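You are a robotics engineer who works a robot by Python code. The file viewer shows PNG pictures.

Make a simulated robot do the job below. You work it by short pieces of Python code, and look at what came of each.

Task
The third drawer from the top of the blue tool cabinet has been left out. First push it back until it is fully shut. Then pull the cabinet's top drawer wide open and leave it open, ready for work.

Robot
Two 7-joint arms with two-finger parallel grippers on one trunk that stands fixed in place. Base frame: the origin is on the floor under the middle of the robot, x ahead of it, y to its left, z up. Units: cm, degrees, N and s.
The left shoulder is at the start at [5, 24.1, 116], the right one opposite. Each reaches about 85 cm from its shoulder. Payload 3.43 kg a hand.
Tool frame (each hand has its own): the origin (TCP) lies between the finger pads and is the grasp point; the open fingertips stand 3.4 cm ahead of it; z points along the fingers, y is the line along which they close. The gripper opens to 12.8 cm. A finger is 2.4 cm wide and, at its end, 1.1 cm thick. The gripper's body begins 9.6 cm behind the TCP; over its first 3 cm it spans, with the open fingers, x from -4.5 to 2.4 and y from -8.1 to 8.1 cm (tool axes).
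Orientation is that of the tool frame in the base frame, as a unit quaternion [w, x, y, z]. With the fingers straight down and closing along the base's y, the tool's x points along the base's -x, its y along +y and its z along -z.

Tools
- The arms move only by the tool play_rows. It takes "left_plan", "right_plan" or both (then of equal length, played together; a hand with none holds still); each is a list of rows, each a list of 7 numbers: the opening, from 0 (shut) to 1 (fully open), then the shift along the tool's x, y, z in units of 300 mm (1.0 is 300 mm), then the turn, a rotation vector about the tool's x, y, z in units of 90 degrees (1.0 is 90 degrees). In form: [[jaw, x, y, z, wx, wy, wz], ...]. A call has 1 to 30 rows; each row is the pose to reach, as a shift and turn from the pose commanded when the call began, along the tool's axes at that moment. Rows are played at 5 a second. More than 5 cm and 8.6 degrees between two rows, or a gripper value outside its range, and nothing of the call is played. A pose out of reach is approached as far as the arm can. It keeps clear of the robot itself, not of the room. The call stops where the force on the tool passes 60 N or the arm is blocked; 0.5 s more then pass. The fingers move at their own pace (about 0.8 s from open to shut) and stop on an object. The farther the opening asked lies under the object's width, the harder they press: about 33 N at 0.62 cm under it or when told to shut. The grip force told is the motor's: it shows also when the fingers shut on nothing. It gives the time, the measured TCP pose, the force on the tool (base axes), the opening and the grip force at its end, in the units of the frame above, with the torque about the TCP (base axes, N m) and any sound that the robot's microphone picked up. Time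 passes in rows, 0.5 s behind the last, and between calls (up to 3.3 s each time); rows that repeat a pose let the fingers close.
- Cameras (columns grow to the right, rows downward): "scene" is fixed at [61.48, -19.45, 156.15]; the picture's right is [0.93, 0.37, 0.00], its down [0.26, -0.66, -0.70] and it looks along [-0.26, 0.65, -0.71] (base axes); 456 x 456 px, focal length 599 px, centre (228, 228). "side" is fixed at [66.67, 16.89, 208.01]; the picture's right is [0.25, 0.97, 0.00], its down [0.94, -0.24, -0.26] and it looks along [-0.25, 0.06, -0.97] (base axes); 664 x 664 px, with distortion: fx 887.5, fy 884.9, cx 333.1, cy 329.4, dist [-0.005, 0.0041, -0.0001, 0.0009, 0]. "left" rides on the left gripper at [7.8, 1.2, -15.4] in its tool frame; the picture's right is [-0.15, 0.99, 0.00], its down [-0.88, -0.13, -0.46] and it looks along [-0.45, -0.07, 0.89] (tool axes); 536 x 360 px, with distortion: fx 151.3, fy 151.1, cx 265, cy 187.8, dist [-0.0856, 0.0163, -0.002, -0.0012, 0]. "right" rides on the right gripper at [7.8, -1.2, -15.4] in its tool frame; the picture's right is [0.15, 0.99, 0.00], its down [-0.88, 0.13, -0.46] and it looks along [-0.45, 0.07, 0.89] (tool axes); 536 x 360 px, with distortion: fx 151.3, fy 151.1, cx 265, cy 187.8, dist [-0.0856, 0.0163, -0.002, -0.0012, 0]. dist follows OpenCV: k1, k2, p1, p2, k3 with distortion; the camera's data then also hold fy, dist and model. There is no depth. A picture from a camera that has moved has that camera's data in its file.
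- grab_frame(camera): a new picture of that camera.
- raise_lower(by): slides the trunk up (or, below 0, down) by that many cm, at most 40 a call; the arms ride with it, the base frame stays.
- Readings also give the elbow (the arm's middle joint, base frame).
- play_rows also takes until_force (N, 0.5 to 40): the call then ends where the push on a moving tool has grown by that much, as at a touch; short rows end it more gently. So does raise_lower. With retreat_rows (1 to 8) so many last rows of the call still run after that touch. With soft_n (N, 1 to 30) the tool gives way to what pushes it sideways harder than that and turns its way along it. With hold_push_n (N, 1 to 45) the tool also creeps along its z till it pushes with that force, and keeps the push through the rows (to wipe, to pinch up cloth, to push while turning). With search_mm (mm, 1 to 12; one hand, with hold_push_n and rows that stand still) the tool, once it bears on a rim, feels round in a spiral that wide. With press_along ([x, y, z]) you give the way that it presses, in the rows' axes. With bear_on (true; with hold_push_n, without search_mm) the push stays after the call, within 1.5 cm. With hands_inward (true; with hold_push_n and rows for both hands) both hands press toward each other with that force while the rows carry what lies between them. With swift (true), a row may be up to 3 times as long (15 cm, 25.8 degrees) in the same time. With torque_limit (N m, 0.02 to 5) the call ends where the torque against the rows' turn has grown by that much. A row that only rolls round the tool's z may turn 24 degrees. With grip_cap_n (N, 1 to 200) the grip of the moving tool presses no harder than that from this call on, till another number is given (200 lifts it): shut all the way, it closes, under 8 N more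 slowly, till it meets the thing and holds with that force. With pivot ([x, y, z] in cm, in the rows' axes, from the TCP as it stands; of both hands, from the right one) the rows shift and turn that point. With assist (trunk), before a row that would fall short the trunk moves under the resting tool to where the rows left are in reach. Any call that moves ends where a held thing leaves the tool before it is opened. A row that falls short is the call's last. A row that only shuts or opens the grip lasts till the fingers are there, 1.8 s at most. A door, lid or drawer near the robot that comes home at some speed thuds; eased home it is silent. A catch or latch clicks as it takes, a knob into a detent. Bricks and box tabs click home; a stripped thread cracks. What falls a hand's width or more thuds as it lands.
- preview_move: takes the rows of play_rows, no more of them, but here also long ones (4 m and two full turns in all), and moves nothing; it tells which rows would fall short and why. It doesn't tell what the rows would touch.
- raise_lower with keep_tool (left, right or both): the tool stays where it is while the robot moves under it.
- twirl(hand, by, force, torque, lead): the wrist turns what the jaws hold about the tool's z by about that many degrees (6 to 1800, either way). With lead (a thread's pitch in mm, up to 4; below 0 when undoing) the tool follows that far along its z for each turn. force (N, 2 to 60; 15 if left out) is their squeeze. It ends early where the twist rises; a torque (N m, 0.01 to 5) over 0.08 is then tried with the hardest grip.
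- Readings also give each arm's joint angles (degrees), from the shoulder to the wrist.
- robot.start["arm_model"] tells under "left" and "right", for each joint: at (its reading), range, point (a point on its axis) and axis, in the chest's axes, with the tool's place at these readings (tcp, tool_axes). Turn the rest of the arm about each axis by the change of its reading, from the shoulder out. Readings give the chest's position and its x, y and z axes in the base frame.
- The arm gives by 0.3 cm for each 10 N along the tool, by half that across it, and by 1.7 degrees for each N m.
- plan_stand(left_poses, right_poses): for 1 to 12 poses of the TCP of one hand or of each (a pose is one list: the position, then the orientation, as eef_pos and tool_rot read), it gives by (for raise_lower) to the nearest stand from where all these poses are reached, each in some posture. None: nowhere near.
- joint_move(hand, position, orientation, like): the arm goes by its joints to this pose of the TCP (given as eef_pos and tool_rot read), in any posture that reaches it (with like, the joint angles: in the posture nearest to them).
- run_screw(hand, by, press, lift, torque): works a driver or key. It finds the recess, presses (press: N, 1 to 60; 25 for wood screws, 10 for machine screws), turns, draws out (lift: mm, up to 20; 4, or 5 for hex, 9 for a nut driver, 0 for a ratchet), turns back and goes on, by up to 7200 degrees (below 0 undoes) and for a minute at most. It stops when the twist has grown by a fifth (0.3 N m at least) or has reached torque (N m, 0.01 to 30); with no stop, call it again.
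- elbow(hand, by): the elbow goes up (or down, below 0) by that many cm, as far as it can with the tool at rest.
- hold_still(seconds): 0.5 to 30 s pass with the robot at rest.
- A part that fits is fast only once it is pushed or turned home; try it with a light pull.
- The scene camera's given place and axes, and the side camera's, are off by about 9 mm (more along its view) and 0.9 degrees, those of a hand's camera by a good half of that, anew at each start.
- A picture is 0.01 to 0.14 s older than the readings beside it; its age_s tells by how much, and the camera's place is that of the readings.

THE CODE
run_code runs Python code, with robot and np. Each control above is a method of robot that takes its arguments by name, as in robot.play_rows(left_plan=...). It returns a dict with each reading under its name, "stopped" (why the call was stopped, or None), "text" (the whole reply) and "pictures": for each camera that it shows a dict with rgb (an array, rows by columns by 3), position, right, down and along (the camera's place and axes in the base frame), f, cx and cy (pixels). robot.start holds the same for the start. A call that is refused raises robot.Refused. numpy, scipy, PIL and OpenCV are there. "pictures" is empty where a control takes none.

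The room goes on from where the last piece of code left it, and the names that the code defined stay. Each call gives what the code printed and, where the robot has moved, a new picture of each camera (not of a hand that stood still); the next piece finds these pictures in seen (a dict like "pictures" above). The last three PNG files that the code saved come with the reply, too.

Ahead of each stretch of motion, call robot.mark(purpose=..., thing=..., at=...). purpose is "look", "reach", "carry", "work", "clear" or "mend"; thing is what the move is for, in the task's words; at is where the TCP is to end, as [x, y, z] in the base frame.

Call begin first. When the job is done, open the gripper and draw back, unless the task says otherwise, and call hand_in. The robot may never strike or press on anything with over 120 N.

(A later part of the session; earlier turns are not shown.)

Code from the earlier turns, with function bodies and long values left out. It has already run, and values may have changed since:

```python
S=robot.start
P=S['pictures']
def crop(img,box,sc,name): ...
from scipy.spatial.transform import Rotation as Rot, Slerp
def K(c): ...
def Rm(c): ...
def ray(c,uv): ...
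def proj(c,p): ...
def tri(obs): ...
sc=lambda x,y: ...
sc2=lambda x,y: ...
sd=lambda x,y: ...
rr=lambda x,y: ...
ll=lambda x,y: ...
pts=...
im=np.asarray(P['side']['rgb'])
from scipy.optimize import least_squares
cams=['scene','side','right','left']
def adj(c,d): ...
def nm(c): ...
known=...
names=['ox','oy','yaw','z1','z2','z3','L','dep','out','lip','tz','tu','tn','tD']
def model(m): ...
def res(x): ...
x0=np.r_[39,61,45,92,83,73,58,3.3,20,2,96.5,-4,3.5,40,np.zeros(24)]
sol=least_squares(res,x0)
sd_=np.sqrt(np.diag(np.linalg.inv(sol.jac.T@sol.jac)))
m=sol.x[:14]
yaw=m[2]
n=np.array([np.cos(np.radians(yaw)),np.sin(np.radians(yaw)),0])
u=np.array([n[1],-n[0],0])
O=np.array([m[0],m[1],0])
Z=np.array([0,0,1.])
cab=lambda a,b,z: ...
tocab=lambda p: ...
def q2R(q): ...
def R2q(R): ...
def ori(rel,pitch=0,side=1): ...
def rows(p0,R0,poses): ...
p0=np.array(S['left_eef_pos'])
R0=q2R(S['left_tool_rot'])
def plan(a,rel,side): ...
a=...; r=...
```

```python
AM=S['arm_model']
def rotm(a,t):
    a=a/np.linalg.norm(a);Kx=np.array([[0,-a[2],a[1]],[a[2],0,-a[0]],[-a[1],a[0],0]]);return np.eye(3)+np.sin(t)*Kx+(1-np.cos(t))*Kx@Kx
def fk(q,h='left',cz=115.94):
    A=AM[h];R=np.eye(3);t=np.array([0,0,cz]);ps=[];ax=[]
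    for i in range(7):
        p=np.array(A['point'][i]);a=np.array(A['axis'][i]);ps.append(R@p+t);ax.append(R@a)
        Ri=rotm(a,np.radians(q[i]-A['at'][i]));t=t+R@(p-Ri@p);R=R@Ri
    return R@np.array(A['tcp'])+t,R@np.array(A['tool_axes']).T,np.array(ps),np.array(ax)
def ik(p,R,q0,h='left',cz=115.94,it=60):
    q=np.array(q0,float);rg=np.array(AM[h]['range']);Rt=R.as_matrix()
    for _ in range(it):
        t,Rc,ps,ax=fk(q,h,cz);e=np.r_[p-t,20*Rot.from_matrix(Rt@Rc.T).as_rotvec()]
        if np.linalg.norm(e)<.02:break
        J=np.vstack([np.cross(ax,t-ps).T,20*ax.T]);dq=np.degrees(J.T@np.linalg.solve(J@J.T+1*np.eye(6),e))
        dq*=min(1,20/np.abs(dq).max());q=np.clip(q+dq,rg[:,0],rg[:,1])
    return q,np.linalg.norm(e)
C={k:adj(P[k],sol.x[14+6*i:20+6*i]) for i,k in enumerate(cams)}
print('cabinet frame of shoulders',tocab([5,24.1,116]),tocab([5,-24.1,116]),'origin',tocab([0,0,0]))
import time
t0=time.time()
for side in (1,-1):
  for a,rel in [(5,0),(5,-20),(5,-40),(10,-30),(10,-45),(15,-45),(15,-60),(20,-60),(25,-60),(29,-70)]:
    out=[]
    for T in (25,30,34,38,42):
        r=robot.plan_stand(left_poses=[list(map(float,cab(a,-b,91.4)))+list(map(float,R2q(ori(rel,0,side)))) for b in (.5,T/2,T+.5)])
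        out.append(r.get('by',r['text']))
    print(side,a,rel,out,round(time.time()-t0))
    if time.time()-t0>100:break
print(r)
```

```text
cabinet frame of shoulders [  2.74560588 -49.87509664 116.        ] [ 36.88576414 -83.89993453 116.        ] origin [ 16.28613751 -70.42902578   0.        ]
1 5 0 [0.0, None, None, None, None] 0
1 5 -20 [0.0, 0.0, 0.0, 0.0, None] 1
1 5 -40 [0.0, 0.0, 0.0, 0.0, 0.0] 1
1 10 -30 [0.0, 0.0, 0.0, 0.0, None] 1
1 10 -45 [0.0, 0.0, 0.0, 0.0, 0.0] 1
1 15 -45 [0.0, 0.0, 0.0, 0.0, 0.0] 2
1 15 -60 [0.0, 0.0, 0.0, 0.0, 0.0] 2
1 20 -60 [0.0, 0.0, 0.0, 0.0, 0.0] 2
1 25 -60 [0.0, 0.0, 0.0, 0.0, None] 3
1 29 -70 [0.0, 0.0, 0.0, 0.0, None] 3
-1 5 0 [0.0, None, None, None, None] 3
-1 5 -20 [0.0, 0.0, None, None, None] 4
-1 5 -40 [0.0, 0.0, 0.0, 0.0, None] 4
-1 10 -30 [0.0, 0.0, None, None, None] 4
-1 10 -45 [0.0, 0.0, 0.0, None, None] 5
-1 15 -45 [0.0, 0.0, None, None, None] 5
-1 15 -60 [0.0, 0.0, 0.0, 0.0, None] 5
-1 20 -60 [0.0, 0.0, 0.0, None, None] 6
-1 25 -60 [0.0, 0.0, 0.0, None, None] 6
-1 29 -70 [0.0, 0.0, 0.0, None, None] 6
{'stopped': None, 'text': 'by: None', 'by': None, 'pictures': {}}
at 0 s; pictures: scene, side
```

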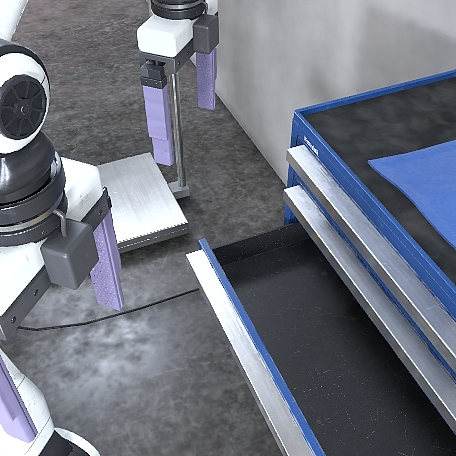

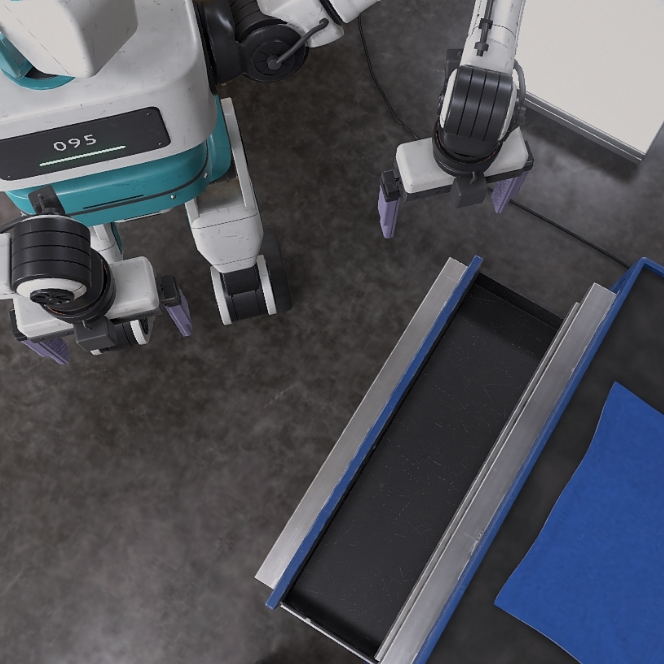

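```python
rng=np.random.default_rng(0);rg=np.array(AM['left']['range'])
def sols(p,R,N=60,cz=115.94):
    out=[]
    for _ in range(N):
        q,e=ik(p,R,rng.uniform(rg[:,0],rg[:,1]),cz=cz)
        if e<.05 and all(np.abs(q-o).max()>15 for o in out):out.append(q)
    return sorted(out,key=lambda q:(np.sign(q[5]),q[2]))
np.set_printoptions(suppress=True,linewidth=200)
for nm_,p,R in [('pushstart',cab(14,-26,72.5),ori(-35,0)),('pushstart45',cab(22,-26,74.5),ori(0,45)),('pushend45',cab(22,-3,74.5),ori(0,45)),('grip',cab(11,-.7,91.4),ori(-40)),('end',cab(11,-39,91.4),ori(-40))]:
    print(nm_,p.round(1))
    for q in sols(p,R):
        ps=fk(q)[2];print('  ',q.round(),'elbow',ps[3].round(),'cab',tocab(ps[3]).round(),'wrist',ps[5].round())
```

```text
pushstart [29.9 33.  72.5]
   [  32.   46. -132.   96.  -61. -115.   54.] elbow [16. 45. 96.] cab [ -5. -27.  96.] wrist [ 7. 29. 72.]
   [  8.  53. -98.  96. -78. -99.  48.] elbow [ 8. 48. 96.] cab [-12. -31.  96.] wrist [ 7. 29. 72.]
   [-16.  51. -65.  96. -91. -84.  47.] elbow [ 0. 47. 96.] cab [-17. -37.  96.] wrist [ 7. 29. 72.]
   [ -45.    5.    4.   96. -164.  -39.   84.] elbow [-15.  27.  93.] cab [-14. -63.  93.] wrist [ 7. 29. 72.]
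   [-42. -10.  18.  96. 164. -39. 108.] elbow [-14.  19.  92.] cab [ -8. -67.  92.] wrist [ 7. 29. 72.]
   [170. 128. 107.  96. -88. -88.  47.] elbow [ 2. 47. 96.] cab [-16. -35.  96.] wrist [ 7. 29. 72.]
   [ 144.  141.  146.   96. -109.  -65.   50.] elbow [-8. 43. 95.] cab [-20. -46.  95.] wrist [ 7. 29. 72.]
   [ -26.   47.  -50.   96.   81.   75. -133.] elbow [-4. 46. 95.] cab [-19. -41.  95.] wrist [ 7. 29. 72.]
   [-45.   0.   8.  96.   6.  38. -89.] elbow [-15.  24.  93.] cab [-12. -64.  93.] wrist [ 7. 29. 72.]
   [-36. -23.  34.  96. -44.  47. -53.] elbow [-11.  13.  91.] cab [ -0. -69.  91.] wrist [ 7. 29. 72.]
   [ 148.  137.  139.   96.   76.   70. -131.] elbow [-6. 44. 95.] cab [-19. -44.  95.] wrist [ 7. 29. 72.]
pushstart45 [35.5 27.3 74.5]
   [  78.   30. -137.  124.   30.  -99.   71.] elbow [ 32.  38. 109.] cab [ 11. -21. 109.] wrist [24. 16. 91.]
   [  40.   45.  -94.  124.    4. -109.   37.] elbow [20. 45. 98.] cab [ -1. -25.  98.] wrist [24. 16. 91.]
   [  19.   43.  -70.  124.  -10. -108.   20.] elbow [13. 44. 93.] cab [ -5. -30.  93.] wrist [24. 16. 91.]
   [  -1.   33.  -48.  124.  -24. -103.    2.] elbow [ 6. 40. 89.] cab [ -8. -38.  89.] wrist [24. 16. 91.]
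   [-14.  18. -30. 124. -37. -92. -16.] elbow [-1. 33. 87.] cab [ -7. -48.  87.] wrist [24. 16. 91.]
   [-26. -19.  -7. 124. -51. -64. -45.] elbow [-6. 14. 89.] cab [  2. -65.  89.] wrist [24. 16. 91.]
   [  71.   36. -128.  124. -157.  103. -117.] elbow [ 29.  41. 106.] cab [  8. -21. 106.] wrist [24. 16. 91.]
   [  10.   39.  -60.  124.  164.  106. -167.] elbow [10. 42. 91.] cab [ -7. -33.  91.] wrist [24. 16. 91.]
   [-26. -14. -10. 124. 130.  68. 139.] elbow [-6. 16. 88.] cab [  0. -63.  88.] wrist [24. 16. 91.]
pushend45 [51.8 43.6 74.5]
   [  93.   44. -147.   97.   31.  -59.   48.] elbow [ 28.  45. 116.] cab [  5. -19. 116.] wrist [40. 32. 91.]
   [ 62.  57. -99.  97.  20. -70.  23.] elbow [ 21.  49. 107.] cab [ -4. -21. 107.] wrist [40. 32. 91.]
   [ 12.  38. -25.  97.  -3. -76. -16.] elbow [12. 43. 92.] cab [ -6. -32.  92.] wrist [40. 32. 91.]
   [  8.  -1.  15.  97. -26. -65. -58.] elbow [11. 24. 86.] cab [  7. -45.  86.] wrist [40. 32. 91.]
   [ 17. -19.  35.  97. -33. -55. -79.] elbow [15. 15. 88.] cab [ 16. -49.  88.] wrist [40. 32. 91.]
   [ 94. -18. 147.  97.  16. -24. 141.] elbow [ 35.  16. 116.] cab [ 30. -35. 116.] wrist [40. 32. 91.]
   [  94.   44. -147.   97. -149.   59. -132.] elbow [ 28.  45. 116.] cab [  5. -19. 116.] wrist [40. 32. 91.]
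   [  69.   56. -109.   97. -158.   69. -152.] elbow [ 22.  49. 109.] cab [ -3. -20. 109.] wrist [40. 32. 91.]
   [  6.  18.  -3.  97. 164.  72. 141.] elbow [10. 33. 87.] cab [ -0. -40.  87.] wrist [40. 32. 91.]
   [ 20. -23.  41.  97. 145.  52.  96.] elbow [16. 13. 89.] cab [ 19. -49.  89.] wrist [40. 32. 91.]
   [  93.  -18.  147.   97. -164.   24.  -39.] elbow [ 35.  16. 116.] cab [ 30. -35. 116.] wrist [40. 32. 91.]
grip [45.7 53.  91.4]
   [-21.  96. -38. 105. -73. -62.  74.] elbow [  7.  55. 117.] cab [-18. -26. 117.] wrist [22. 51. 91.]
   [-38. 100. -24. 105. -71. -66.  76.] elbow [  9.  55. 118.] cab [-16. -25. 118.] wrist [22. 51. 91.]
   [ -45.   55.   21.  105. -105.  -20.   73.] elbow [ -6.  50. 102.] cab [-23. -39. 102.] wrist [22. 51. 91.]
   [ -40.   48.   23.  105. -121.  -13.   84.] elbow [-7. 48. 99.] cab [-22. -42.  99.] wrist [22. 51. 91.]
   [ -37.   42.   25.  105. -149.   -9.  107.] elbow [-7. 46. 97.] cab [-21. -43.  97.] wrist [22. 51. 91.]
   [-33.  37.  28. 105. 164.  -8. 150.] elbow [-7. 44. 95.] cab [-19. -44.  95.] wrist [22. 51. 91.]
   [-31.  34.  29. 105. 140.  -9. 172.] elbow [-7. 42. 94.] cab [-18. -45.  94.] wrist [22. 51. 91.]
   [ -23.   23.   36.  105.  104.  -21. -161.] elbow [-5. 37. 90.] cab [-13. -47.  90.] wrist [22. 51. 91.]
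   [ -12.   11.   46.  105.   88.  -38. -157.] elbow [ 0. 31. 86.] cab [ -6. -48.  86.] wrist [22. 51. 91.]
   [  16.   -7.   72.  105.   68.  -71. -166.] elbow [14. 22. 86.] cab [ 10. -45.  86.] wrist [22. 51. 91.]
   [  53.   -7.  107.  105.   40. -102.  172.] elbow [29. 22. 97.] cab [ 21. -34.  97.] wrist [22. 51. 91.]
   [  70.    1.  123.  105.   20. -112.  154.] elbow [ 34.  26. 104.] cab [ 21. -28. 104.] wrist [22. 51. 91.]
   [170.  85. 132. 105. -74. -61.  73.] elbow [  7.  55. 117.] cab [-18. -27. 117.] wrist [22. 51. 91.]
   [  92.   96. -143.  105.  101.   52. -109.] elbow [  3.  55. 114.] cab [-21. -29. 114.] wrist [22. 51. 91.]
   [  53.   94. -107.  105.  103.   56. -108.] elbow [  5.  55. 115.] cab [-20. -28. 115.] wrist [22. 51. 91.]
   [-37.  42.  26. 105.  29.   8. -71.] elbow [-7. 46. 97.] cab [-21. -43.  97.] wrist [22. 51. 91.]
   [-34.  38.  27. 105.  -3.   7. -41.] elbow [-7. 44. 95.] cab [-20. -44.  95.] wrist [22. 51. 91.]
   [-23.  22.  37. 105. -78.  22.  20.] elbow [-4. 37. 89.] cab [-13. -47.  89.] wrist [22. 51. 91.]
   [ -7.   6.  51. 105. -96.  45.  22.] elbow [ 3. 29. 85.] cab [ -2. -48.  85.] wrist [22. 51. 91.]
   [ 170.   85.  132.  105.  106.   61. -107.] elbow [  7.  55. 117.] cab [-18. -27. 117.] wrist [22. 51. 91.]
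   [ 92.  22. 143. 105. 164. 113. -59.] elbow [ 33.  37. 115.] cab [ 14. -21. 115.] wrist [22. 51. 91.]
   [ 153.   83.  147.  105.  107.   63. -106.] elbow [  8.  55. 117.] cab [-17. -26. 117.] wrist [22. 51. 91.]
end [18.5 25.9 91.4]
   [   7.   62. -122.  136. -106. -115.   14.] elbow [  6.  51. 100.] cab [-15. -30. 100.] wrist [-5. 24. 91.]
   [ -15.   65.  -98.  136. -109. -105.   17.] elbow [  1.  51. 102.] cab [-19. -33. 102.] wrist [-5. 24. 91.]
   [ -39.   64.  -72.  136. -112.  -95.   21.] elbow [ -4.  51. 104.] cab [-23. -37. 104.] wrist [-5. 24. 91.]
   [ -66.   55.  -41.  136. -118.  -80.   28.] elbow [-12.  49. 107.] cab [-26. -44. 107.] wrist [-5. 24. 91.]
   [ 170.  115.   77.  136. -108. -107.   17.] elbow [  2.  51. 101.] cab [-19. -33. 101.] wrist [-5. 24. 91.]
   [ 121.  121.  131.  136. -116.  -85.   26.] elbow [ -9.  50. 106.] cab [-26. -42. 106.] wrist [-5. 24. 91.]
   [ 108.  130.  147.  136. -121.  -74.   31.] elbow [-14.  47. 108.] cab [-27. -47. 108.] wrist [-5. 24. 91.]
   [   7.   62. -122.  136.   74.  115. -166.] elbow [  6.  51. 100.] cab [-15. -30. 100.] wrist [-5. 24. 91.]
   [ -66.   55.  -41.  136.   62.   80. -152.] elbow [-12.  49. 107.] cab [-26. -44. 107.] wrist [-5. 24. 91.]
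   [ 170.  115.   77.  136.   72.  107. -163.] elbow [  2.  51. 101.] cab [-19. -33. 101.] wrist [-5. 24. 91.]
   [ 147.  115.  102.  136.   69.   98. -160.] elbow [ -3.  51. 103.] cab [-22. -36. 103.] wrist [-5. 24. 91.]
at 0 s; pictures: none, as the robot has not moved
```

```python
ss=lambda t:3*t*t-2*t**3
def bez(Ps,s):
    Ps=[np.array(p,float) for p in Ps]
    while len(Ps)>1:Ps=[a*(1-s)+b*s for a,b in zip(Ps,Ps[1:])]
    return Ps[0]
def slerp(Ra,Rb,s): return Ra*Rot.from_rotvec((Ra.inv()*Rb).as_rotvec()*s)
def sim(poses,q):
    for j,p,R in poses:
        q,e=ik(p,R,q);ps=fk(q)[2]
        print(tocab(p).round(1),q.round(),round(e,2),'elb',tocab(ps[3]).round(),'wr',ps[5].round(),round(np.linalg.norm(ps[5]-ps[1]),1))
    return q
for a,rel,pit in [(20,0,45),(18,-15,45),(18,-15,50),(16,-20,45)]:
    Rp=ori(rel,pit);pe=cab(a,-26.3,74.1)
    reach=[(0,bez([p0,cab(10,-19,97),cab(a-2,-26.5,84),pe],s),slerp(R0,Rp,s**1.6)) for s in np.linspace(0,1,9)[1:]]
    Rg=ori(-40)
    rest=[(0,cab(a,-15,74.1),Rp),(0,cab(a,-3.2,74.1),Rp)]+[(.4,bez([cab(a,-3.2,74.1),cab(a-1,-10,77),cab(8,-9,91.4),cab(7,-7,91.4)],s),slerp(Rp,Rg,s)) for s in (.25,.5,.75,1)]+[(0,cab(11,-b,91.4),Rg) for b in (.7,10,20,25,30,33,36,39,42)]
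    print(a,rel,pit,len(reach+rest),robot.preview_move(left_plan=rows(p0,R0,reach+rest))['text'])
    if (a,pit)==(18,45): sim(reach+rest,S['left_joint angles'])
```

```text
20 0 45 23 left hand would fall short: row 7, 8, 9, 10, 11, 12, 13 (row 7: joint 1, 2 at its end (1 is at the shoulder); short by 3.8 cm and 10.0 degrees; another posture of the arm reaches the last pose; with assist the robot looks for a place from which the rows are in reach)
18 -15 45 23 left hand would fall short: row 5, 6, 7, 8, 9, 10, 11, 12 (row 5: joint 4 at its end (1 is at the shoulder); short by 2.2 cm and 5.0 degrees; another posture of the arm reaches the last pose; with assist the robot looks for a place from which the rows are in reach)
[  9.6 -20.7 106.2] [ 18. 110.  -0. 124. 114. -94.  29.] 0.01 elb [-19. -30. 127.] wr [ 30.  39. 130.] 32.4
[ 10.5 -21.  100.9] [ 14. 107.  -4. 130. 104. -88.  31.] 0.01 elb [-18. -29. 125.] wr [ 30.  37. 124.] 29.2
[ 11.7 -21.9  95.9] [  2. 105.  -0. 137.  91. -82.  35.] 0.0 elb [-17. -27. 124.] wr [ 29.  34. 119.] 26.1
[ 13.1 -23.   91.1] [-22. 109.  10. 142.  76. -74.  44.] 0.0 elb [-14. -25. 125.] wr [ 27.  31. 114.] 23.4
[ 14.5 -24.2  86.5] [-45. 121.  17. 144.  56. -68.  59.] 1.04 elb [ -7. -22. 126.] wr [ 26.  28. 108.] 22.7
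[ 15.9 -25.3  82.1] [-66. 133.  22. 144.  37. -74.  73.] 0.4 elb [  1. -20. 123.] wr [ 23.  25. 103.] 22.7
[ 17.1 -26.   78. ] [-66. 147.  17. 142.  24. -81.  87.] 10.1 elb [  9. -21. 125.] wr [ 23.  23. 101.] 23.7
[ 18.  -26.3  74.1] [ -66.  147.   15.  142.   12. -100.   87.] 23.15 elb [  9. -21. 125.] wr [ 23.  24. 101.] 23.8
[ 18.  -15.   74.1] [-66. 147.   6. 124.   9. -71.  79.] 12.54 elb [  8. -21. 125.] wr [30. 30. 97.] 32.0
[18.  -3.2 74.1] [-66. 147.   0. 105.   6. -47.  78.] 9.43 elb [  8. -21. 125.] wr [37. 38. 96.] 40.4
[16.  -6.9 78. ] [-66. 135.  -0. 117. -11. -68.  75.] 7.51 elb [  2. -20. 123.] wr [29. 38. 94.] 35.1
[12.5 -8.4 83.8] [-66. 126. -12. 124. -31. -80.  75.] 0.02 elb [ -3. -20. 121.] wr [20. 40. 93.] 32.1
[ 9.  -8.2 89.1] [-57. 123. -28. 124. -50. -90.  79.] 0.0 elb [ -6. -21. 123.] wr [16. 45. 94.] 32.4
[ 7.  -7.  91.4] [-60. 118. -30. 114. -62. -97.  82.] 0.0 elb [ -8. -21. 121.] wr [15. 49. 91.] 36.5
[11.  -0.7 91.4] [-62. 120. -19. 105. -57. -86.  85.] 0.0 elb [ -7. -21. 121.] wr [22. 51. 91.] 40.2
[ 11.  -10.   91.4] [-63. 117. -22. 121. -61. -97.  72.] 0.0 elb [ -8. -21. 120.] wr [16. 44. 91.] 33.5
[ 11.  -20.   91.4] [-66.  98. -20. 133. -78. -95.  51.] 0.01 elb [-16. -25. 116.] wr [ 8. 37. 91.] 28.1
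[ 11.  -25.   91.4] [-66.  84. -22. 136. -89. -88.  41.] 0.02 elb [-21. -30. 113.] wr [ 5. 34. 91.] 26.4
[ 11.  -30.   91.4] [ -66.   72.  -27.  138. -100.  -83.   35.] 0.02 elb [-24. -36. 110.] wr [ 1. 30. 91.] 25.6
[ 11.  -33.   91.4] [ -66.   66.  -32.  138. -106.  -81.   32.] 0.0 elb [-25. -39. 109.] wr [-1. 28. 91.] 25.5
[ 11.  -36.   91.4] [ -66.   60.  -36.  138. -112.  -80.   30.] 0.0 elb [-26. -41. 108.] wr [-3. 26. 91.] 25.8
[ 11.  -39.   91.4] [ -66.   55.  -41.  136. -118.  -80.   28.] 0.0 elb [-26. -44. 107.] wr [-5. 24. 91.] 26.5
[ 11.  -42.   91.4] [ -66.   51.  -45.  134. -124.  -80.   27.] 0.02 elb [-27. -47. 106.] wr [-7. 22. 91.] 27.5
18 -15 50 23 left hand would fall short: row 7, 8, 9, 10, 11 (row 7: joint 1, 2, 4 at its end (1 is at the shoulder); short by 2.0 cm and 6.0 degrees; another posture of the arm reaches the last pose; with assist the robot looks for a place from which the rows are in reach)
16 -20 45 23 left hand would fall short: row 5, 6, 7, 8, 9, 10, 11 (row 5: joint 4 at its end (1 is at the shoulder); short by 4.3 cm and 9.0 degrees; another posture of the arm reaches the last pose; with assist the robot looks for a place from which the rows are in reach)
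at 0 s; pictures: scene, side
```

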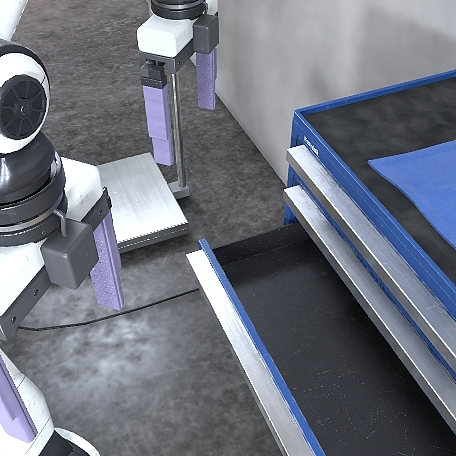

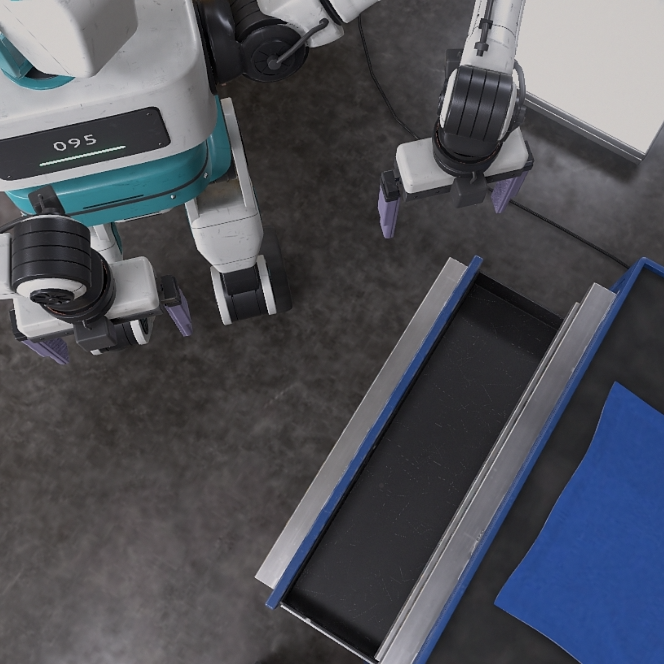

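```python
qs=np.array(S['left_joint angles'])
def handpts(t,R,gap):
    L=[[x,s*(gap/2+y),z] for s in(1,-1) for x in(-1.2,1.2) for y,z in((0,3.4),(1.1,3.4),(1.9,-1),(1.9,-9.6))]
    L+=[[x,y,z] for x in(-4.5,2.4) for y in(-8.1,8.1) for z in(-9.6,-15)]+[[10,y,z] for y in(-1,3.5) for z in(-13,-18)]
    return np.array([tocab(t+R@np.array(l)) for l in L])
def boxd(p,lo,hi): return np.linalg.norm(np.maximum(0,np.maximum(np.array(lo)-p,p-np.array(hi))),axis=-1)
def clear(t,R,gap,out3=20):
    H=handpts(t,R,gap)
    return min(boxd(H,(-2.5,-out3,62),(61,4,74.5)).min(),boxd(H,(-4.6,0,0),(63,50,97)).min())
for a,rel,pit,z,b,like in [(20,0,45,76,-27,[19,43,-70,124,-10,-108,20]),(18,-15,35,76,-27,[0,43,-55,120,-30,-100,20]),(16,-25,25,76,-27,[-5,48,-55,115,-50,-95,20]),(14,-35,0,76,-27,[-16,51,-55,96,-91,-84,47])]:
    qe,e=ik(cab(a,b,z),ori(rel,pit),like);print(a,rel,pit,qe.round(),e)
    for s in np.linspace(0,1,11):
        t,R,ps,_=fk(qs+(qe-qs)*s);print('   ',tocab(t).round(),'z',R[:,2].round(2),'clear',round(clear(t,R,12.8),1),round(clear(t,R,0),1),'elb',ps[3].round())
```

```text
20 0 45 [  17.   45.  -70.  130.  -11. -111.   21.] 0.00025562755203254584
    [  9. -21. 111.] z [ 0. -0. -1.] clear 18.6 22.4 elb [  3.  52. 129.]
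    [  7. -18. 106.] z [-0.05  0.09 -0.99] clear 13.2 17.0 elb [  4.  54. 126.]
    [  5. -16. 100.] z [-0.09  0.18 -0.98] clear 9.4 13.9 elb [  5.  55. 122.]
    [  3. -15.  95.] z [-0.12  0.28 -0.95] clear 7.9 10.9 elb [  6.  55. 118.]
    [  3. -14.  90.] z [-0.13  0.37 -0.92] clear 7.2 7.9 elb [  7.  55. 114.]
    [  4. -15.  86.] z [-0.1   0.46 -0.88] clear 4.6 7.3 elb [  9.  54. 110.]
    [  5. -16.  82.] z [-0.03  0.53 -0.85] clear 0.5 3.6 elb [ 10.  53. 107.]
    [  8. -17.  79.] z [ 0.07  0.58 -0.82] clear 0.6 0.7 elb [ 10.  52. 103.]
    [ 11. -20.  77.] z [ 0.2   0.59 -0.78] clear 2.7 0.0 elb [ 11.  50. 100.]
    [ 16. -23.  76.] z [ 0.35  0.56 -0.75] clear 2.8 0.0 elb [12. 48. 97.]
    [ 20. -27.  76.] z [ 0.5   0.5  -0.71] clear 3.6 3.8 elb [12. 45. 94.]
18 -15 35 [ -3.  52. -64. 132. -36. -94.  12.] 0.013005021674542528
    [  9. -21. 111.] z [ 0. -0. -1.] clear 18.6 22.4 elb [  3.  52. 129.]
    [  7. -17. 106.] z [-0.03  0.13 -0.99] clear 12.1 15.8 elb [  4.  54. 126.]
    [  5. -14. 100.] z [-0.05  0.26 -0.96] clear 7.2 11.7 elb [  5.  54. 123.]
    [  3. -12.  94.] z [-0.05  0.38 -0.92] clear 4.8 9.5 elb [  6.  55. 119.]
    [  2. -11.  89.] z [-0.02  0.49 -0.87] clear 3.5 6.7 elb [  7.  55. 115.]
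    [  3. -11.  85.] z [ 0.05  0.57 -0.82] clear 3.1 6.6 elb [  7.  55. 112.]
    [  4. -12.  81.] z [ 0.15  0.62 -0.77] clear 0.0 2.9 elb [  7.  54. 108.]
    [  6. -14.  78.] z [ 0.28  0.63 -0.73] clear 0.0 0.0 elb [  7.  53. 105.]
    [ 10. -18.  76.] z [ 0.43  0.59 -0.69] clear 0.0 0.0 elb [  7.  51. 101.]
    [ 14. -22.  75.] z [ 0.57  0.51 -0.64] clear 3.2 0.0 elb [ 6. 50. 98.]
    [ 18. -27.  76.] z [ 0.71  0.41 -0.57] clear 4.8 3.4 elb [ 5. 47. 95.]
16 -25 25 [-13.  58. -64. 128. -55. -84.  20.] 0.0004346306729469614
    [  9. -21. 111.] z [ 0. -0. -1.] clear 18.6 22.4 elb [  3.  52. 129.]
    [  6. -16. 105.] z [-0.01  0.16 -0.99] clear 11.3 14.8 elb [  4.  53. 126.]
    [  4. -12. 100.] z [-0.02  0.32 -0.95] clear 5.5 9.5 elb [  6.  54. 123.]
    [ 2. -9. 94.] z [-0.01  0.47 -0.88] clear 2.2 6.5 elb [  6.  55. 120.]
    [ 1. -8. 89.] z [ 0.04  0.59 -0.81] clear 0.3 4.7 elb [  7.  55. 117.]
    [ 0. -7. 85.] z [ 0.13  0.67 -0.73] clear 0.0 4.1 elb [  7.  55. 113.]
    [ 2. -8. 81.] z [ 0.26  0.71 -0.66] clear 0.0 3.7 elb [  7.  55. 110.]
    [  4. -11.  78.] z [ 0.42  0.68 -0.6 ] clear 0.0 0.8 elb [  6.  54. 107.]
    [  8. -15.  76.] z [ 0.58  0.6  -0.55] clear 0.0 0.0 elb [  5.  53. 104.]
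    [ 12. -20.  75.] z [ 0.73  0.47 -0.49] clear 0.1 0.0 elb [  4.  51. 101.]
    [ 16. -27.  76.] z [ 0.85  0.31 -0.42] clear 6.0 3.4 elb [ 2. 50. 98.]
14 -35 0 [-22.  54. -60. 105. -93. -82.  42.] 0.007914251090795521
    [  9. -21. 111.] z [ 0. -0. -1.] clear 18.6 22.4 elb [  3.  52. 129.]
    [  6. -14. 106.] z [ 0.02  0.2  -0.98] clear 10.1 12.7 elb [  5.  53. 126.]
    [  2.  -8. 100.] z [ 0.01  0.41 -0.91] clear 3.5 5.1 elb [  6.  54. 123.]
    [-1. -3. 95.] z [ 0.02  0.61 -0.8 ] clear 1.6 0.4 elb [  7.  55. 119.]
    [-4. -1. 91.] z [ 0.06  0.76 -0.64] clear 0.3 0.0 elb [  7.  55. 116.]
    [-5.  1. 88.] z [ 0.16  0.86 -0.48] clear 0.0 0.0 elb [  7.  55. 112.]
    [-3. -0. 84.] z [ 0.33  0.89 -0.33] clear 0.0 0.0 elb [  6.  54. 108.]
    [-0. -3. 81.] z [ 0.52  0.83 -0.21] clear 0.0 0.0 elb [  5.  53. 105.]
    [ 4. -8. 78.] z [ 0.73  0.68 -0.12] clear 0.0 0.0 elb [  3.  52. 102.]
    [  9. -16.  76.] z [ 0.89  0.45 -0.06] clear 0.0 0.0 elb [ 1. 50. 99.]
    [ 14. -27.  76.] z [ 0.99  0.17 -0.  ] clear 3.5 3.6 elb [-1. 48. 97.]
at 0 s; pictures: none, as the robot has not moved
```

```python
def simq(poses,q):
    Q=[]
    for j,p,R in poses:
        q,e=ik(p,R,q);Q.append(q)
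    return np.array(Q)
Rg=ori(-40)
for a in (12,16,20):
 for rel,pit in [(0,45),(0,30),(-15,30),(-30,30),(-20,15),(-35,15),(-40,0)]:
  for pw in (0.8,1.3):
    Rp=ori(rel,pit);zt=72.5+3.4*np.sin(np.radians(pit))-(1.1*np.cos(np.radians(pit)) if pit else 0);pe=cab(a,-26.3,zt)
    reach=[(0,bez([p0,cab(7,-20,95),cab(a-6,-27,zt+6),pe],s),slerp(R0,Rp,s**pw)) for s in np.linspace(0,1,13)[1:]]
    rest=[(0,cab(a,-15,zt),Rp),(0,cab(a,-3.2,zt),Rp)]+[(.4,bez([cab(a,-3.2,zt),cab(a-1,-10,77),cab(8,-9,91.4),cab(7,-7,91.4)],s),slerp(Rp,Rg,s)) for s in (.25,.5,.75,1)]+[(0,cab(11,-b,91.4),Rg) for b in (.7,10,20,25,30,33,36,39,42)]
    Q=simq(reach,qs)
    print(a,rel,pit,pw,Q[-1].round(),'margin',np.minimum(Q-rg[:,0],rg[:,1]-Q).min().round(),robot.preview_move(left_plan=rows(p0,R0,reach+rest))['text'][:150])
```

```text
at its end (1 is at the shoulder); short by 1.0 cm and 2.0 deg
12 -15 30 1.3 [ -2.  60. -77. 126. -44. -93.  30.] margin 0.0 left hand would fall short: row 5, 6, 7, 8, 9, 10, 11, 12, 13, 14 (row 5: joint 4 at its end (1 is at the shoulder); short by 4.0 cm and 7.0 degrees; 
12 -30 30 0.8 [ 14.  70. -99. 126. -51. -84.  36.] margin 0.0 left hand would fall short: row 3, 4, 5, 6, 7, 8, 9, 10, 11, 12, 13, 14 (row 3: joint 4 at its end (1 is at the shoulder); short by 1.8 cm and 4.0 deg
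12 -30 30 1.3 [  3.  70. -86. 126. -52. -80.  34.] margin 0.0 left hand would fall short: row 4, 5, 6, 7, 8, 9, 10, 11, 12, 13, 14 (row 4: joint 4 at its end (1 is at the shoulder); short by 0.5 cm and 1.0 degree
12 -20 15 0.8 [ -0.  55. -85. 112. -62. -97.  37.] margin 0.0 left hand would fall short: row 3, 4, 5, 6, 7, 8, 9, 10, 11, 12, 13, 14, 15, 16, 17, 18, 19, 20, 21, 22, 23, 24, 25, 26, 27 (row 3: joint 4 at its end
12 -20 15 1.3 [ -3.  55. -82. 112. -63. -96.  37.] margin 0.0 left hand would fall short: row 4, 5, 6, 7, 8, 9, 10, 11, 12, 13, 14 (row 4: joint 4 at its end (1 is at the shoulder); short by 1.8 cm and 3.0 degree
12 -35 15 0.8 [  20.   62. -113.  111.  -65.  -95.   47.] margin 0.0 left hand would fall short: row 3, 4, 5, 6, 7, 8, 9, 10, 11, 12, 13, 14, 15, 16, 17, 18, 19, 20, 21, 22, 23, 24, 25, 26, 27 (row 3: joint 4 at its end
12 -35 15 1.3 [  4.  63. -93. 111. -71. -87.  44.] margin 0.0 left hand would fall short: row 4, 5, 6, 7, 8, 9, 10, 11, 12, 13, 14, 15, 16, 17, 18, 19 (row 4: joint 4 at its end (1 is at the shoulder); short by 2
12 -40 0 0.8 [  28.   51. -129.   95.  -70. -111.   56.] margin 0.0 left hand would fall short: row 2, 3, 4, 5, 6, 7, 8, 9, 10, 11, 12, 13, 14, 15, 16, 17, 18, 19, 20, 21, 22, 23, 24, 25, 26, 27 (row 2: joint 4 at its 
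12 -40 0 1.3 [   7.   57. -101.   95.  -82.  -98.   53.] margin 0.0 left hand would fall short: row 4, 5, 6, 7, 8, 9, 10, 11, 12, 13, 14, 15, 16, 17, 18, 19, 20, 21, 22, 23, 24, 25, 26, 27 (row 4: joint 4 at its end (1
16 0 45 0.8 [   4.   50.  -61.  130.  -17. -103.   20.] margin 0.0 left hand would fall short: row 4, 5, 6, 7, 8, 9, 10, 11, 12, 13 (row 4: joint 4 at its end (1 is at the shoulder); short by 1.0 cm and 2.0 degrees; a
16 0 45 1.3 [   7.   51.  -65.  130.  -15. -103.   22.] margin 0.0 left hand would fall short: row 6, 7, 8, 9, 10, 11, 12 (row 6: joint 4 at its end (1 is at the shoulder); short by 3.5 cm and 6.0 degrees; another pos
16 0 30 0.8 [ -66.  147.   20.  138.   32. -115.  117.] margin 0.0 left hand would fall short: row 4, 5, 6, 7, 8, 9, 10, 11, 12, 13, 14, 15, 16, 17 (row 4: joint 4 at its end (1 is at the shoulder); short by 4.1 cm an
16 0 30 1.3 [   6.   45.  -74.  120.  -35. -108.   26.] margin 0.0 left hand would fall short: row 5, 6, 7, 8, 9, 10, 11, 12, 13 (row 5: joint 4 at its end (1 is at the shoulder); short by 2.7 cm and 4.0 degrees; anot
16 -15 30 0.8 [ -1.  54. -72. 124. -43. -93.  23.] margin 0.0 left hand would fall short: row 3, 4, 5, 6, 7, 8, 9, 10, 11, 12, 13, 14 (row 3: joint 4 at its end (1 is at the shoulder); short by 0.8 cm and 2.0 deg
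16 -15 30 1.3 [  0.  54. -73. 124. -42. -93.  23.] margin 0.0 left hand would fall short: row 5, 6, 7, 8, 9, 10, 11, 12, 13 (row 5: joint 4 at its end (1 is at the shoulder); short by 3.6 cm and 6.0 degrees; anot
16 -30 30 0.8 [  8.  65. -86. 125. -47. -82.  28.] margin 0.0 left hand would fall short: row 3, 4, 5, 6, 7, 8, 9, 10, 11, 12, 13, 14 (row 3: joint 4 at its end (1 is at the shoulder); short by 1.7 cm and 4.0 deg
16 -30 30 1.3 [ -1.  64. -76. 125. -49. -79.  25.] margin 0.0 left hand would fall short: row 5, 6, 7, 8, 9, 10, 11, 12, 13, 14 (row 5: joint 4 at its end (1 is at the shoulder); short by 4.0 cm and 8.0 degrees; 
16 -20 15 0.8 [ -2.  50. -78. 111. -62. -94.  31.] margin 0.0 left hand would fall short: row 3, 4, 5, 6, 7, 8, 9, 10, 11, 12, 13, 14, 15, 16, 17, 18, 19, 20, 21, 22, 23, 24, 25, 26, 27 (row 3: joint 4 at its end
16 -20 15 1.3 [ -2.  50. -78. 111. -62. -94.  31.] margin 0.0 left hand would fall short: row 4, 5, 6, 7, 8, 9, 10, 11, 12, 13, 14 (row 4: joint 4 at its end (1 is at the shoulder); short by 1.5 cm and 3.0 degree
16 -35 15 0.8 [ 12.  59. -98. 111. -66. -88.  40.] margin 0.0 left hand would fall short: row 3, 4, 5, 6, 7, 8, 9, 10, 11, 12, 13, 14, 15, 16, 17, 18, 19, 20, 21, 22, 23, 24, 25, 26, 27 (row 3: joint 4 at its end
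16 -35 15 1.3 [ -0.  59. -83. 111. -70. -82.  37.] margin 0.0 left hand would fall short: row 4, 5, 6, 7, 8, 9, 10, 11, 12, 13, 14 (row 4: joint 4 at its end (1 is at the shoulder); short by 2.0 cm and 4.0 degree
16 -40 0 0.8 [  19.   52. -112.   96.  -75. -101.   50.] margin 0.0 left hand would fall short: row 2, 3, 4, 5, 6, 7, 8, 9, 10, 11, 12, 13, 14, 15, 16, 17, 18, 19, 20, 21, 22, 23, 24, 25, 26, 27 (row 2: joint 4 at its 
16 -40 0 1.3 [  3.  54. -89.  96. -84. -90.  48.] margin 0.0 left hand would fall short: row 4, 5, 6, 7, 8, 9, 10, 11, 12, 13, 14, 15, 16, 17, 18, 19, 20, 21, 22, 23, 24, 25, 26, 27 (row 4: joint 4 at its end (1
20 0 45 0.8 [-66. 147.  26. 136.  34. -95.  95.] margin 0.0 left hand would fall short: row 4, 5, 6, 7, 8, 9, 10, 11, 12, 13, 14, 15, 16, 17 (row 4: joint 4 at its end (1 is at the shoulder); short by 0.8 cm an
20 0 45 1.3 [  14.   45.  -67.  126.  -13. -106.   20.] margin 0.0 left hand would fall short: row 6, 7, 8 (row 6: joint 4 at its end (1 is at the shoulder); short by 2.3 cm and 3.0 degrees; another posture of the arm
20 0 30 0.8 [ -66.  147.   25.  135.   37. -115.  114.] margin 0.0 left hand would fall short: row 4, 5, 6, 7, 8, 9, 10, 11, 12, 13, 14, 15, 16, 17, 18 (row 4: joint 4 at its end (1 is at the shoulder); short by 3.8 c
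20 0 30 1.3 [  16.   40.  -80.  116.  -29. -112.   26.] margin 0.0 left hand would fall short: row 5, 6, 7, 8, 9, 10, 11, 12, 13, 14, 15, 16, 17, 18 (row 5: joint 4 at its end (1 is at the shoulder); short by 1.9 cm a
20 -15 30 0.8 [  2.  47. -70. 121. -41. -94.  17.] margin 0.0 left hand would fall short: row 3, 4, 5, 6, 7, 8, 9, 10, 11, 12, 13, 14 (row 3: joint 4 at its end (1 is at the shoulder); short by 0.7 cm and 1.0 deg
20 -15 30 1.3 [  5.  48. -73. 121. -39. -95.  19.] margin 0.0 left hand would fall short: row 5, 6, 7, 8, 9, 10, 11, 12, 13 (row 5: joint 4 at its end (1 is at the shoulder); short by 3.1 cm and 5.0 degrees; anot
20 -30 30 0.8 [  6.  58. -77. 124. -44. -80.  20.] margin 0.0 left hand would fall short: row 3, 4, 5, 6, 7, 8, 9, 10, 11, 12, 13, 14 (row 3: joint 4 at its end (1 is at the shoulder); short by 1.6 cm and 3.0 deg
20 -30 30 1.3 [  0.  57. -71. 124. -45. -78.  18.] margin 0.0 left hand would fall short: row 5, 6, 7, 8, 9, 10, 11, 12, 13 (row 5: joint 4 at its end (1 is at the shoulder); short by 3.9 cm and 7.0 degrees; anot
20 -20 15 0.8 [ -0.  44. -75. 109. -61. -92.  25.] margin 0.0 left hand would fall short: row 3, 4, 5, 6, 7, 8, 9, 10, 11, 12, 13, 14, 15, 16, 17, 18, 19, 20, 21, 22, 23, 24, 25, 26, 27 (row 3: joint 4 at its end
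20 -20 15 1.3 [  3.  45. -78. 109. -60. -94.  27.] margin 0.0 left hand would fall short: row 4, 5, 6, 7, 8, 9, 10, 11, 12, 13, 14 (row 4: joint 4 at its end (1 is at the shoulder); short by 1.1 cm and 2.0 degree
20 -35 15 0.8 [  8.  55. -88. 110. -65. -84.  33.] margin 0.0 left hand would fall short: row 3, 4, 5, 6, 7, 8, 9, 10, 11, 12, 13, 14, 15, 16, 17, 18, 19, 20, 21, 22, 23, 24, 25, 26, 27 (row 3: joint 4 at its end
20 -35 15 1.3 [ -1.  54. -77. 110. -68. -79.  31.] margin 0.0 left hand would fall short: row 4, 5, 6, 7, 8, 9, 10, 11, 12, 13, 14 (row 4: joint 4 at its end (1 is at the shoulder); short by 1.8 cm and 4.0 degree
20 -40 0 0.8 [ 14.  50. -99.  96. -78. -93.  45.] margin 0.0 left hand would fall short: row 2, 3, 4, 5, 6, 7, 8, 9, 10, 11, 12, 13, 14, 15, 16, 17, 18, 19, 20, 21, 22, 23, 24, 25, 26, 27 (row 2: joint 4 at its 
20 -40 0 1.3 [  1.  50. -82.  96. -85. -85.  43.] margin 0.0 left hand would fall short: row 4, 5, 6, 7, 8, 9, 10, 11, 12, 13, 14, 15, 16, 17, 18, 19, 20, 21, 22, 23, 24, 25, 26, 27 (row 4: joint 4 at its end (1
at 0 s; pictures: scene, side
```

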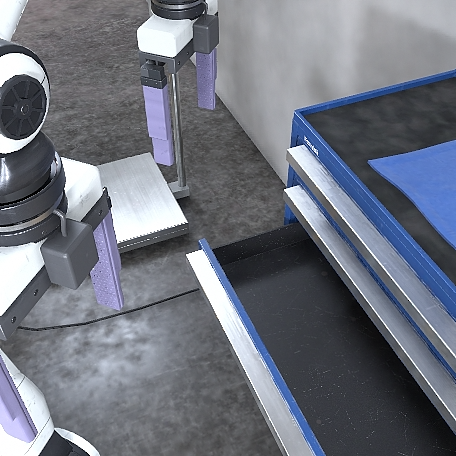

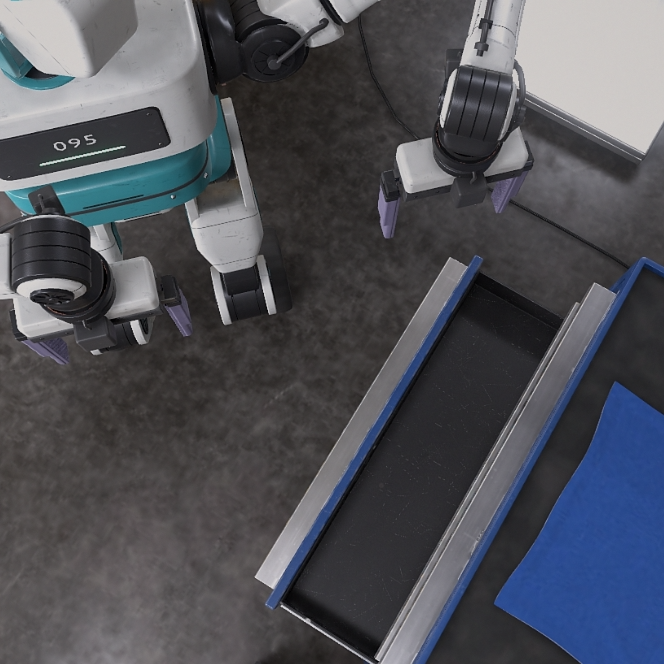

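```python
sh=np.array([5,24.12,115.94]);WL=23.6
def reachpath(a,rel,pit,N=14,b=-26.5,k=2.2,kz=1.7,lin=True):
    Rp=ori(rel,pit);zt=72.5+3.4*np.sin(np.radians(pit))-1.1*np.cos(np.radians(pit));c0=tocab(p0);out=[]
    for t in np.linspace(0,1,N+1)[1:]:
        s=t if lin else ss(t)
        p=cab(c0[0]+(a-c0[0])*s**1.5,c0[1]+(b-c0[1])*s**2.5,zt+(c0[2]-zt)*(1-s)**kz)
        out.append((max(0,1-2*t),p,ori(45.1+(rel-45.1)*s,90+(pit-90)*s**k)))
    return out,Rp,zt
for a,rel,pit in [(16,0,45),(20,0,45),(24,0,45),(16,-15,45),(20,-15,45),(20,-25,40)]:
  for k,kz in [(2.5,1.7),(3,2)]:
    reach,Rp,zt=reachpath(a,rel,pit,k=k,kz=kz)
    rest=[(0,cab(a,-15,zt),Rp),(0,cab(a,-3.2,zt),Rp)]+[(.4,bez([cab(a,-3.2,zt),cab(a-1,-10,77),cab(8,-9,91.4),cab(7,-7,91.4)],s),slerp(Rp,Rg,s)) for s in (.25,.5,.75,1)]+[(0,cab(11,-b,91.4),Rg) for b in (.7,10,20,25,30,33,36,39,42)]
    Q=simq(reach,qs)
    print(a,rel,pit,k,kz,Q[-1].round(),'margin',np.minimum(Q-rg[:,0],rg[:,1]-Q).min(0).round(),'clear',round(min(clear(p,R.as_matrix(),12.8*j) for j,p,R in reach),1),robot.preview_move(left_plan=rows(p0,R0,reach+rest))['text'][:150])
```

```text
16 0 45 2.5 1.7 [   5.   51.  -64.  131.  -16. -103.   21.] margin [ 71.  37.  83.   9.  47.  12. 145.] clear 1.5 every row is in reach
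16 0 45 3 2 [   7.   51.  -65.  131.  -15. -104.   22.] margin [ 73.  38.  82.  11.  49.  11. 145.] clear 1.2 every row is in reach
20 0 45 2.5 1.7 [  12.   44.  -66.  126.  -14. -106.   19.] margin [ 73.  37.  81.  11.  47.   9. 145.] clear 1.5 every row is in reach
20 0 45 3 2 [  13.   45.  -67.  126.  -13. -107.   20.] margin [ 76.  38.  80.  14.  48.   8. 145.] clear 1.2 every row is in reach
24 0 45 2.5 1.7 [-66. 147.  31. 131.  39. -93.  91.] margin [  0.   0. 116.  13.  47.  19.  81.] clear 1.5 left hand would fall short: row 11, 12, 13, 14, 15, 16, 17, 18, 19 (row 11: joint 1, 2 at its end (1 is at the shoulder); short by 1.4 cm and 3.0 degr
24 0 45 3 2 [  19.   38.  -69.  121.  -11. -109.   19.] margin [ 74.  38.  78.  14.  48.   6. 145.] clear 1.2 every row is in reach
16 -15 45 2.5 1.7 [ -3.  59. -59. 134. -21. -88.  14.] margin [ 63.  38.  88.   7.  48.  18. 146.] clear 1.6 every row is in reach
16 -15 45 3 2 [ -1.  59. -61. 134. -21. -89.  15.] margin [ 65.  38.  86.   8.  49.  19. 146.] clear 1.3 every row is in reach
20 -15 45 2.5 1.7 [  3.  51. -61. 131. -19. -92.   9.] margin [ 69.  37.  86.  10.  47.  18. 146.] clear 1.6 every row is in reach
20 -15 45 3 2 [  5.  52. -63. 131. -18. -92.  10.] margin [ 71.  38.  84.  11.  49.  19. 146.] clear 1.3 every row is in reach
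20 -25 40 2.5 1.7 [ -4.  55. -59. 130. -29. -80.   7.] margin [ 62.  38.  88.   8.  48.  18. 147.] clear 1.3 every row is in reach
20 -25 40 3 2 [ -2.  56. -61. 130. -29. -81.   8.] margin [ 64.  39.  86.  10.  49.  19. 146.] clear 1.2 every row is in reach
at 0 s; pictures: scene, side
```

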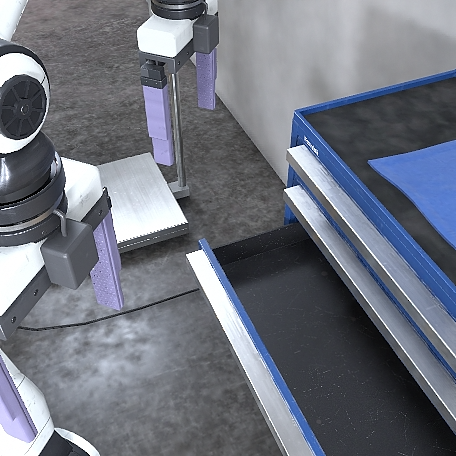

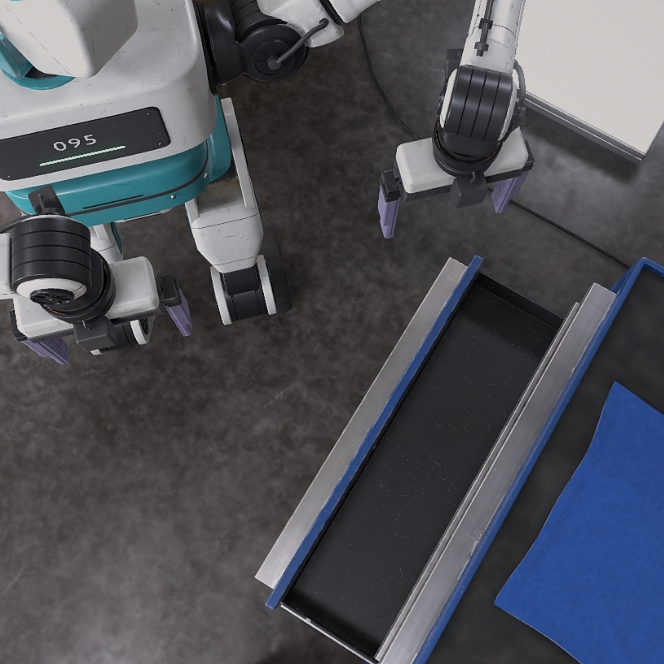

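```python
def timed(f,N):
    # f(s)->(p,R); evenly paced with eased ends
    sg=np.linspace(0,1,200);G=[f(s) for s in sg]
    d=np.r_[0,np.cumsum([np.hypot(np.linalg.norm(b[0]-a[0])/5,np.degrees((a[1].inv()*b[1]).magnitude())/8.6) for a,b in zip(G,G[1:])])]
    v=np.ones(N);v[:2]=[.4,.8];v[-3:]=[.8,.55,.25];c=np.cumsum(v)/v.sum()
    return [f(np.interp(x*d[-1],d,sg)) for x in c]
def steps(p,R,poses):
    o=[]
    for j,p2,R2 in poses:o.append((np.linalg.norm(p2-p),np.degrees((R.inv()*R2).magnitude())));p,R=p2,R2
    return np.max(o,0).round(1)
a,rel,pit=20,-8,45;c0=tocab(p0);zt=74.1;Rp=ori(rel,pit)
f=lambda s:(cab(c0[0]+(a-c0[0])*s**1.4,c0[1]+(-27-c0[1])*ss(s**1.2),zt+(c0[2]-zt)*(1-s)**1.9),ori(45.1+(rel-45.1)*s,90+(pit-90)*s**3))
reach=[(max(0,1-(i+1)/8),p,R) for i,(p,R) in enumerate(timed(f,19))]
Q=simq(reach,qs)
print(steps(p0,R0,reach),np.minimum(Q-rg[:,0],rg[:,1]-Q).min(0).round(),np.abs(np.diff(Q,axis=0)).max(0).round())
print([round(clear(p,R.as_matrix(),12.8*j),1) for j,p,R in reach])
rest=[(0,cab(a,-3.2,zt),Rp)]+[(.4,bez([cab(a,-3.2,zt),cab(a-1,-10,77),cab(8,-9,91.4),cab(7,-7,91.4)],s),slerp(Rp,Rg,s)) for s in (.25,.5,.75,1)]+[(0,cab(11,-b,91.4),Rg) for b in (.7,20,30,36,39,42)]
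print(robot.preview_move(left_plan=rows(p0,R0,reach+rest))['text'])
```

```text
[3.5 6.4] [ 74.  34.  81.  10.  43.  15. 145.] [ 4.  8.  6.  3. 10.  4.  2.]
[np.float64(18.2), np.float64(17.3), np.float64(16.8), np.float64(17.1), np.float64(15.8), np.float64(14.3), np.float64(12.9), np.float64(10.0), np.float64(7.3), np.float64(5.1), np.float64(3.6), np.float64(3.2), np.float64(3.6), np.float64(3.8), np.float64(4.0), np.float64(3.9), np.float64(3.8), np.float64(3.7), np.float64(3.7)]
every row is in reach
at 0 s; pictures: scene, side
```

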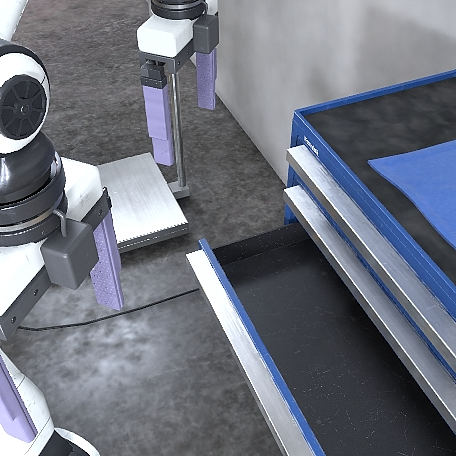

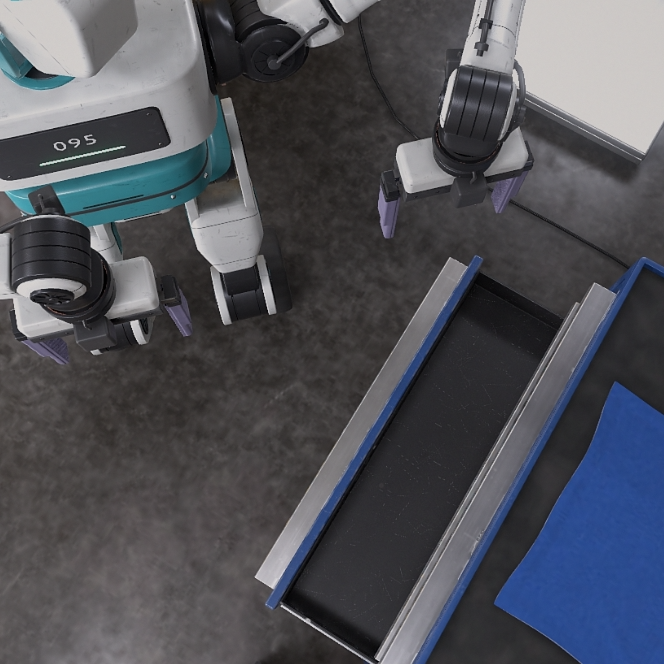

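```python
cmd=[p0,R0]
def go(poses,**kw):
    global last
    r=robot.play_rows(left_plan=rows(cmd[0],cmd[1],poses),**kw);last=r
    if r['stopped']: cmd[:]=[np.array(r['left_eef_pos']),q2R(r['left_tool_rot'])]
    else: cmd[:]=[poses[-1][1],poses[-1][2]]
    F=np.array(r['left_ft_force'])
    print(r['text']);print('cab',tocab(r['left_eef_pos']).round(2),'aim',tocab(poses[-1][1]).round(2),'rot err',round(np.degrees((q2R(r['left_tool_rot']).inv()*poses[-1][2]).magnitude()),2),'F u,n,z',np.round([F@u,F@n,F[2]],1))
    return r
L=lambda p:[round(float(x),1) for x in p]
robot.mark(purpose='reach',thing='third drawer from the top of the blue tool cabinet',at=L(reach[-1][1]))
r=go(reach)
```

```text
time_s: 4.3
left_eef_pos: [33.5, 27.93, 74.03]
left_tool_rot: [0.172, 0.413, 0.827, 0.34]
left_ft_force: [-0.9, 0.0, 0.7]
left_torque: [0.01, 0.03, 0.0]
left_finger_gap: 0.01
left_gripper_force: 24.9
left_joint angles: [10.2, 48.3, -67.0, 128.8, -16.0, -99.9, 15.8]
left_elbow: [9.72, 46.16, 94.58]
right_eef_pos: [37.3, 0.54, 115.71]
right_tool_rot: [0.0, 0.0, 1.0, 0.0]
right_ft_force: [-0.2, -1.3, -0.7]
right_torque: [0.04, 0.0, 0.05]
right_finger_gap: 12.81
right_gripper_force: 0.0
right_joint angles: [121.2, 10.9, -84.2, 87.6, -59.3, 101.8, -98.4]
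right_elbow: [31.43, -27.93, 132.07]
left joints allow a turn about the tool's z of: [240.0, -200.0]
trunk travel left (down, up): [-33.1, 7.0]
chest position: [-0.04, -0.01, 115.94]
chest axes: [[1.0, 0.0, 0.0], [0.0, 1.0, 0.0], [0.0, 0.0, 1.0]]
cab [ 20.15 -26.98  74.03] aim [ 20.  -27.   74.1] rot err 0.29 F u,n,z [-0.6 -0.6  0.7]
at 4 s; pictures: scene, left, side
```

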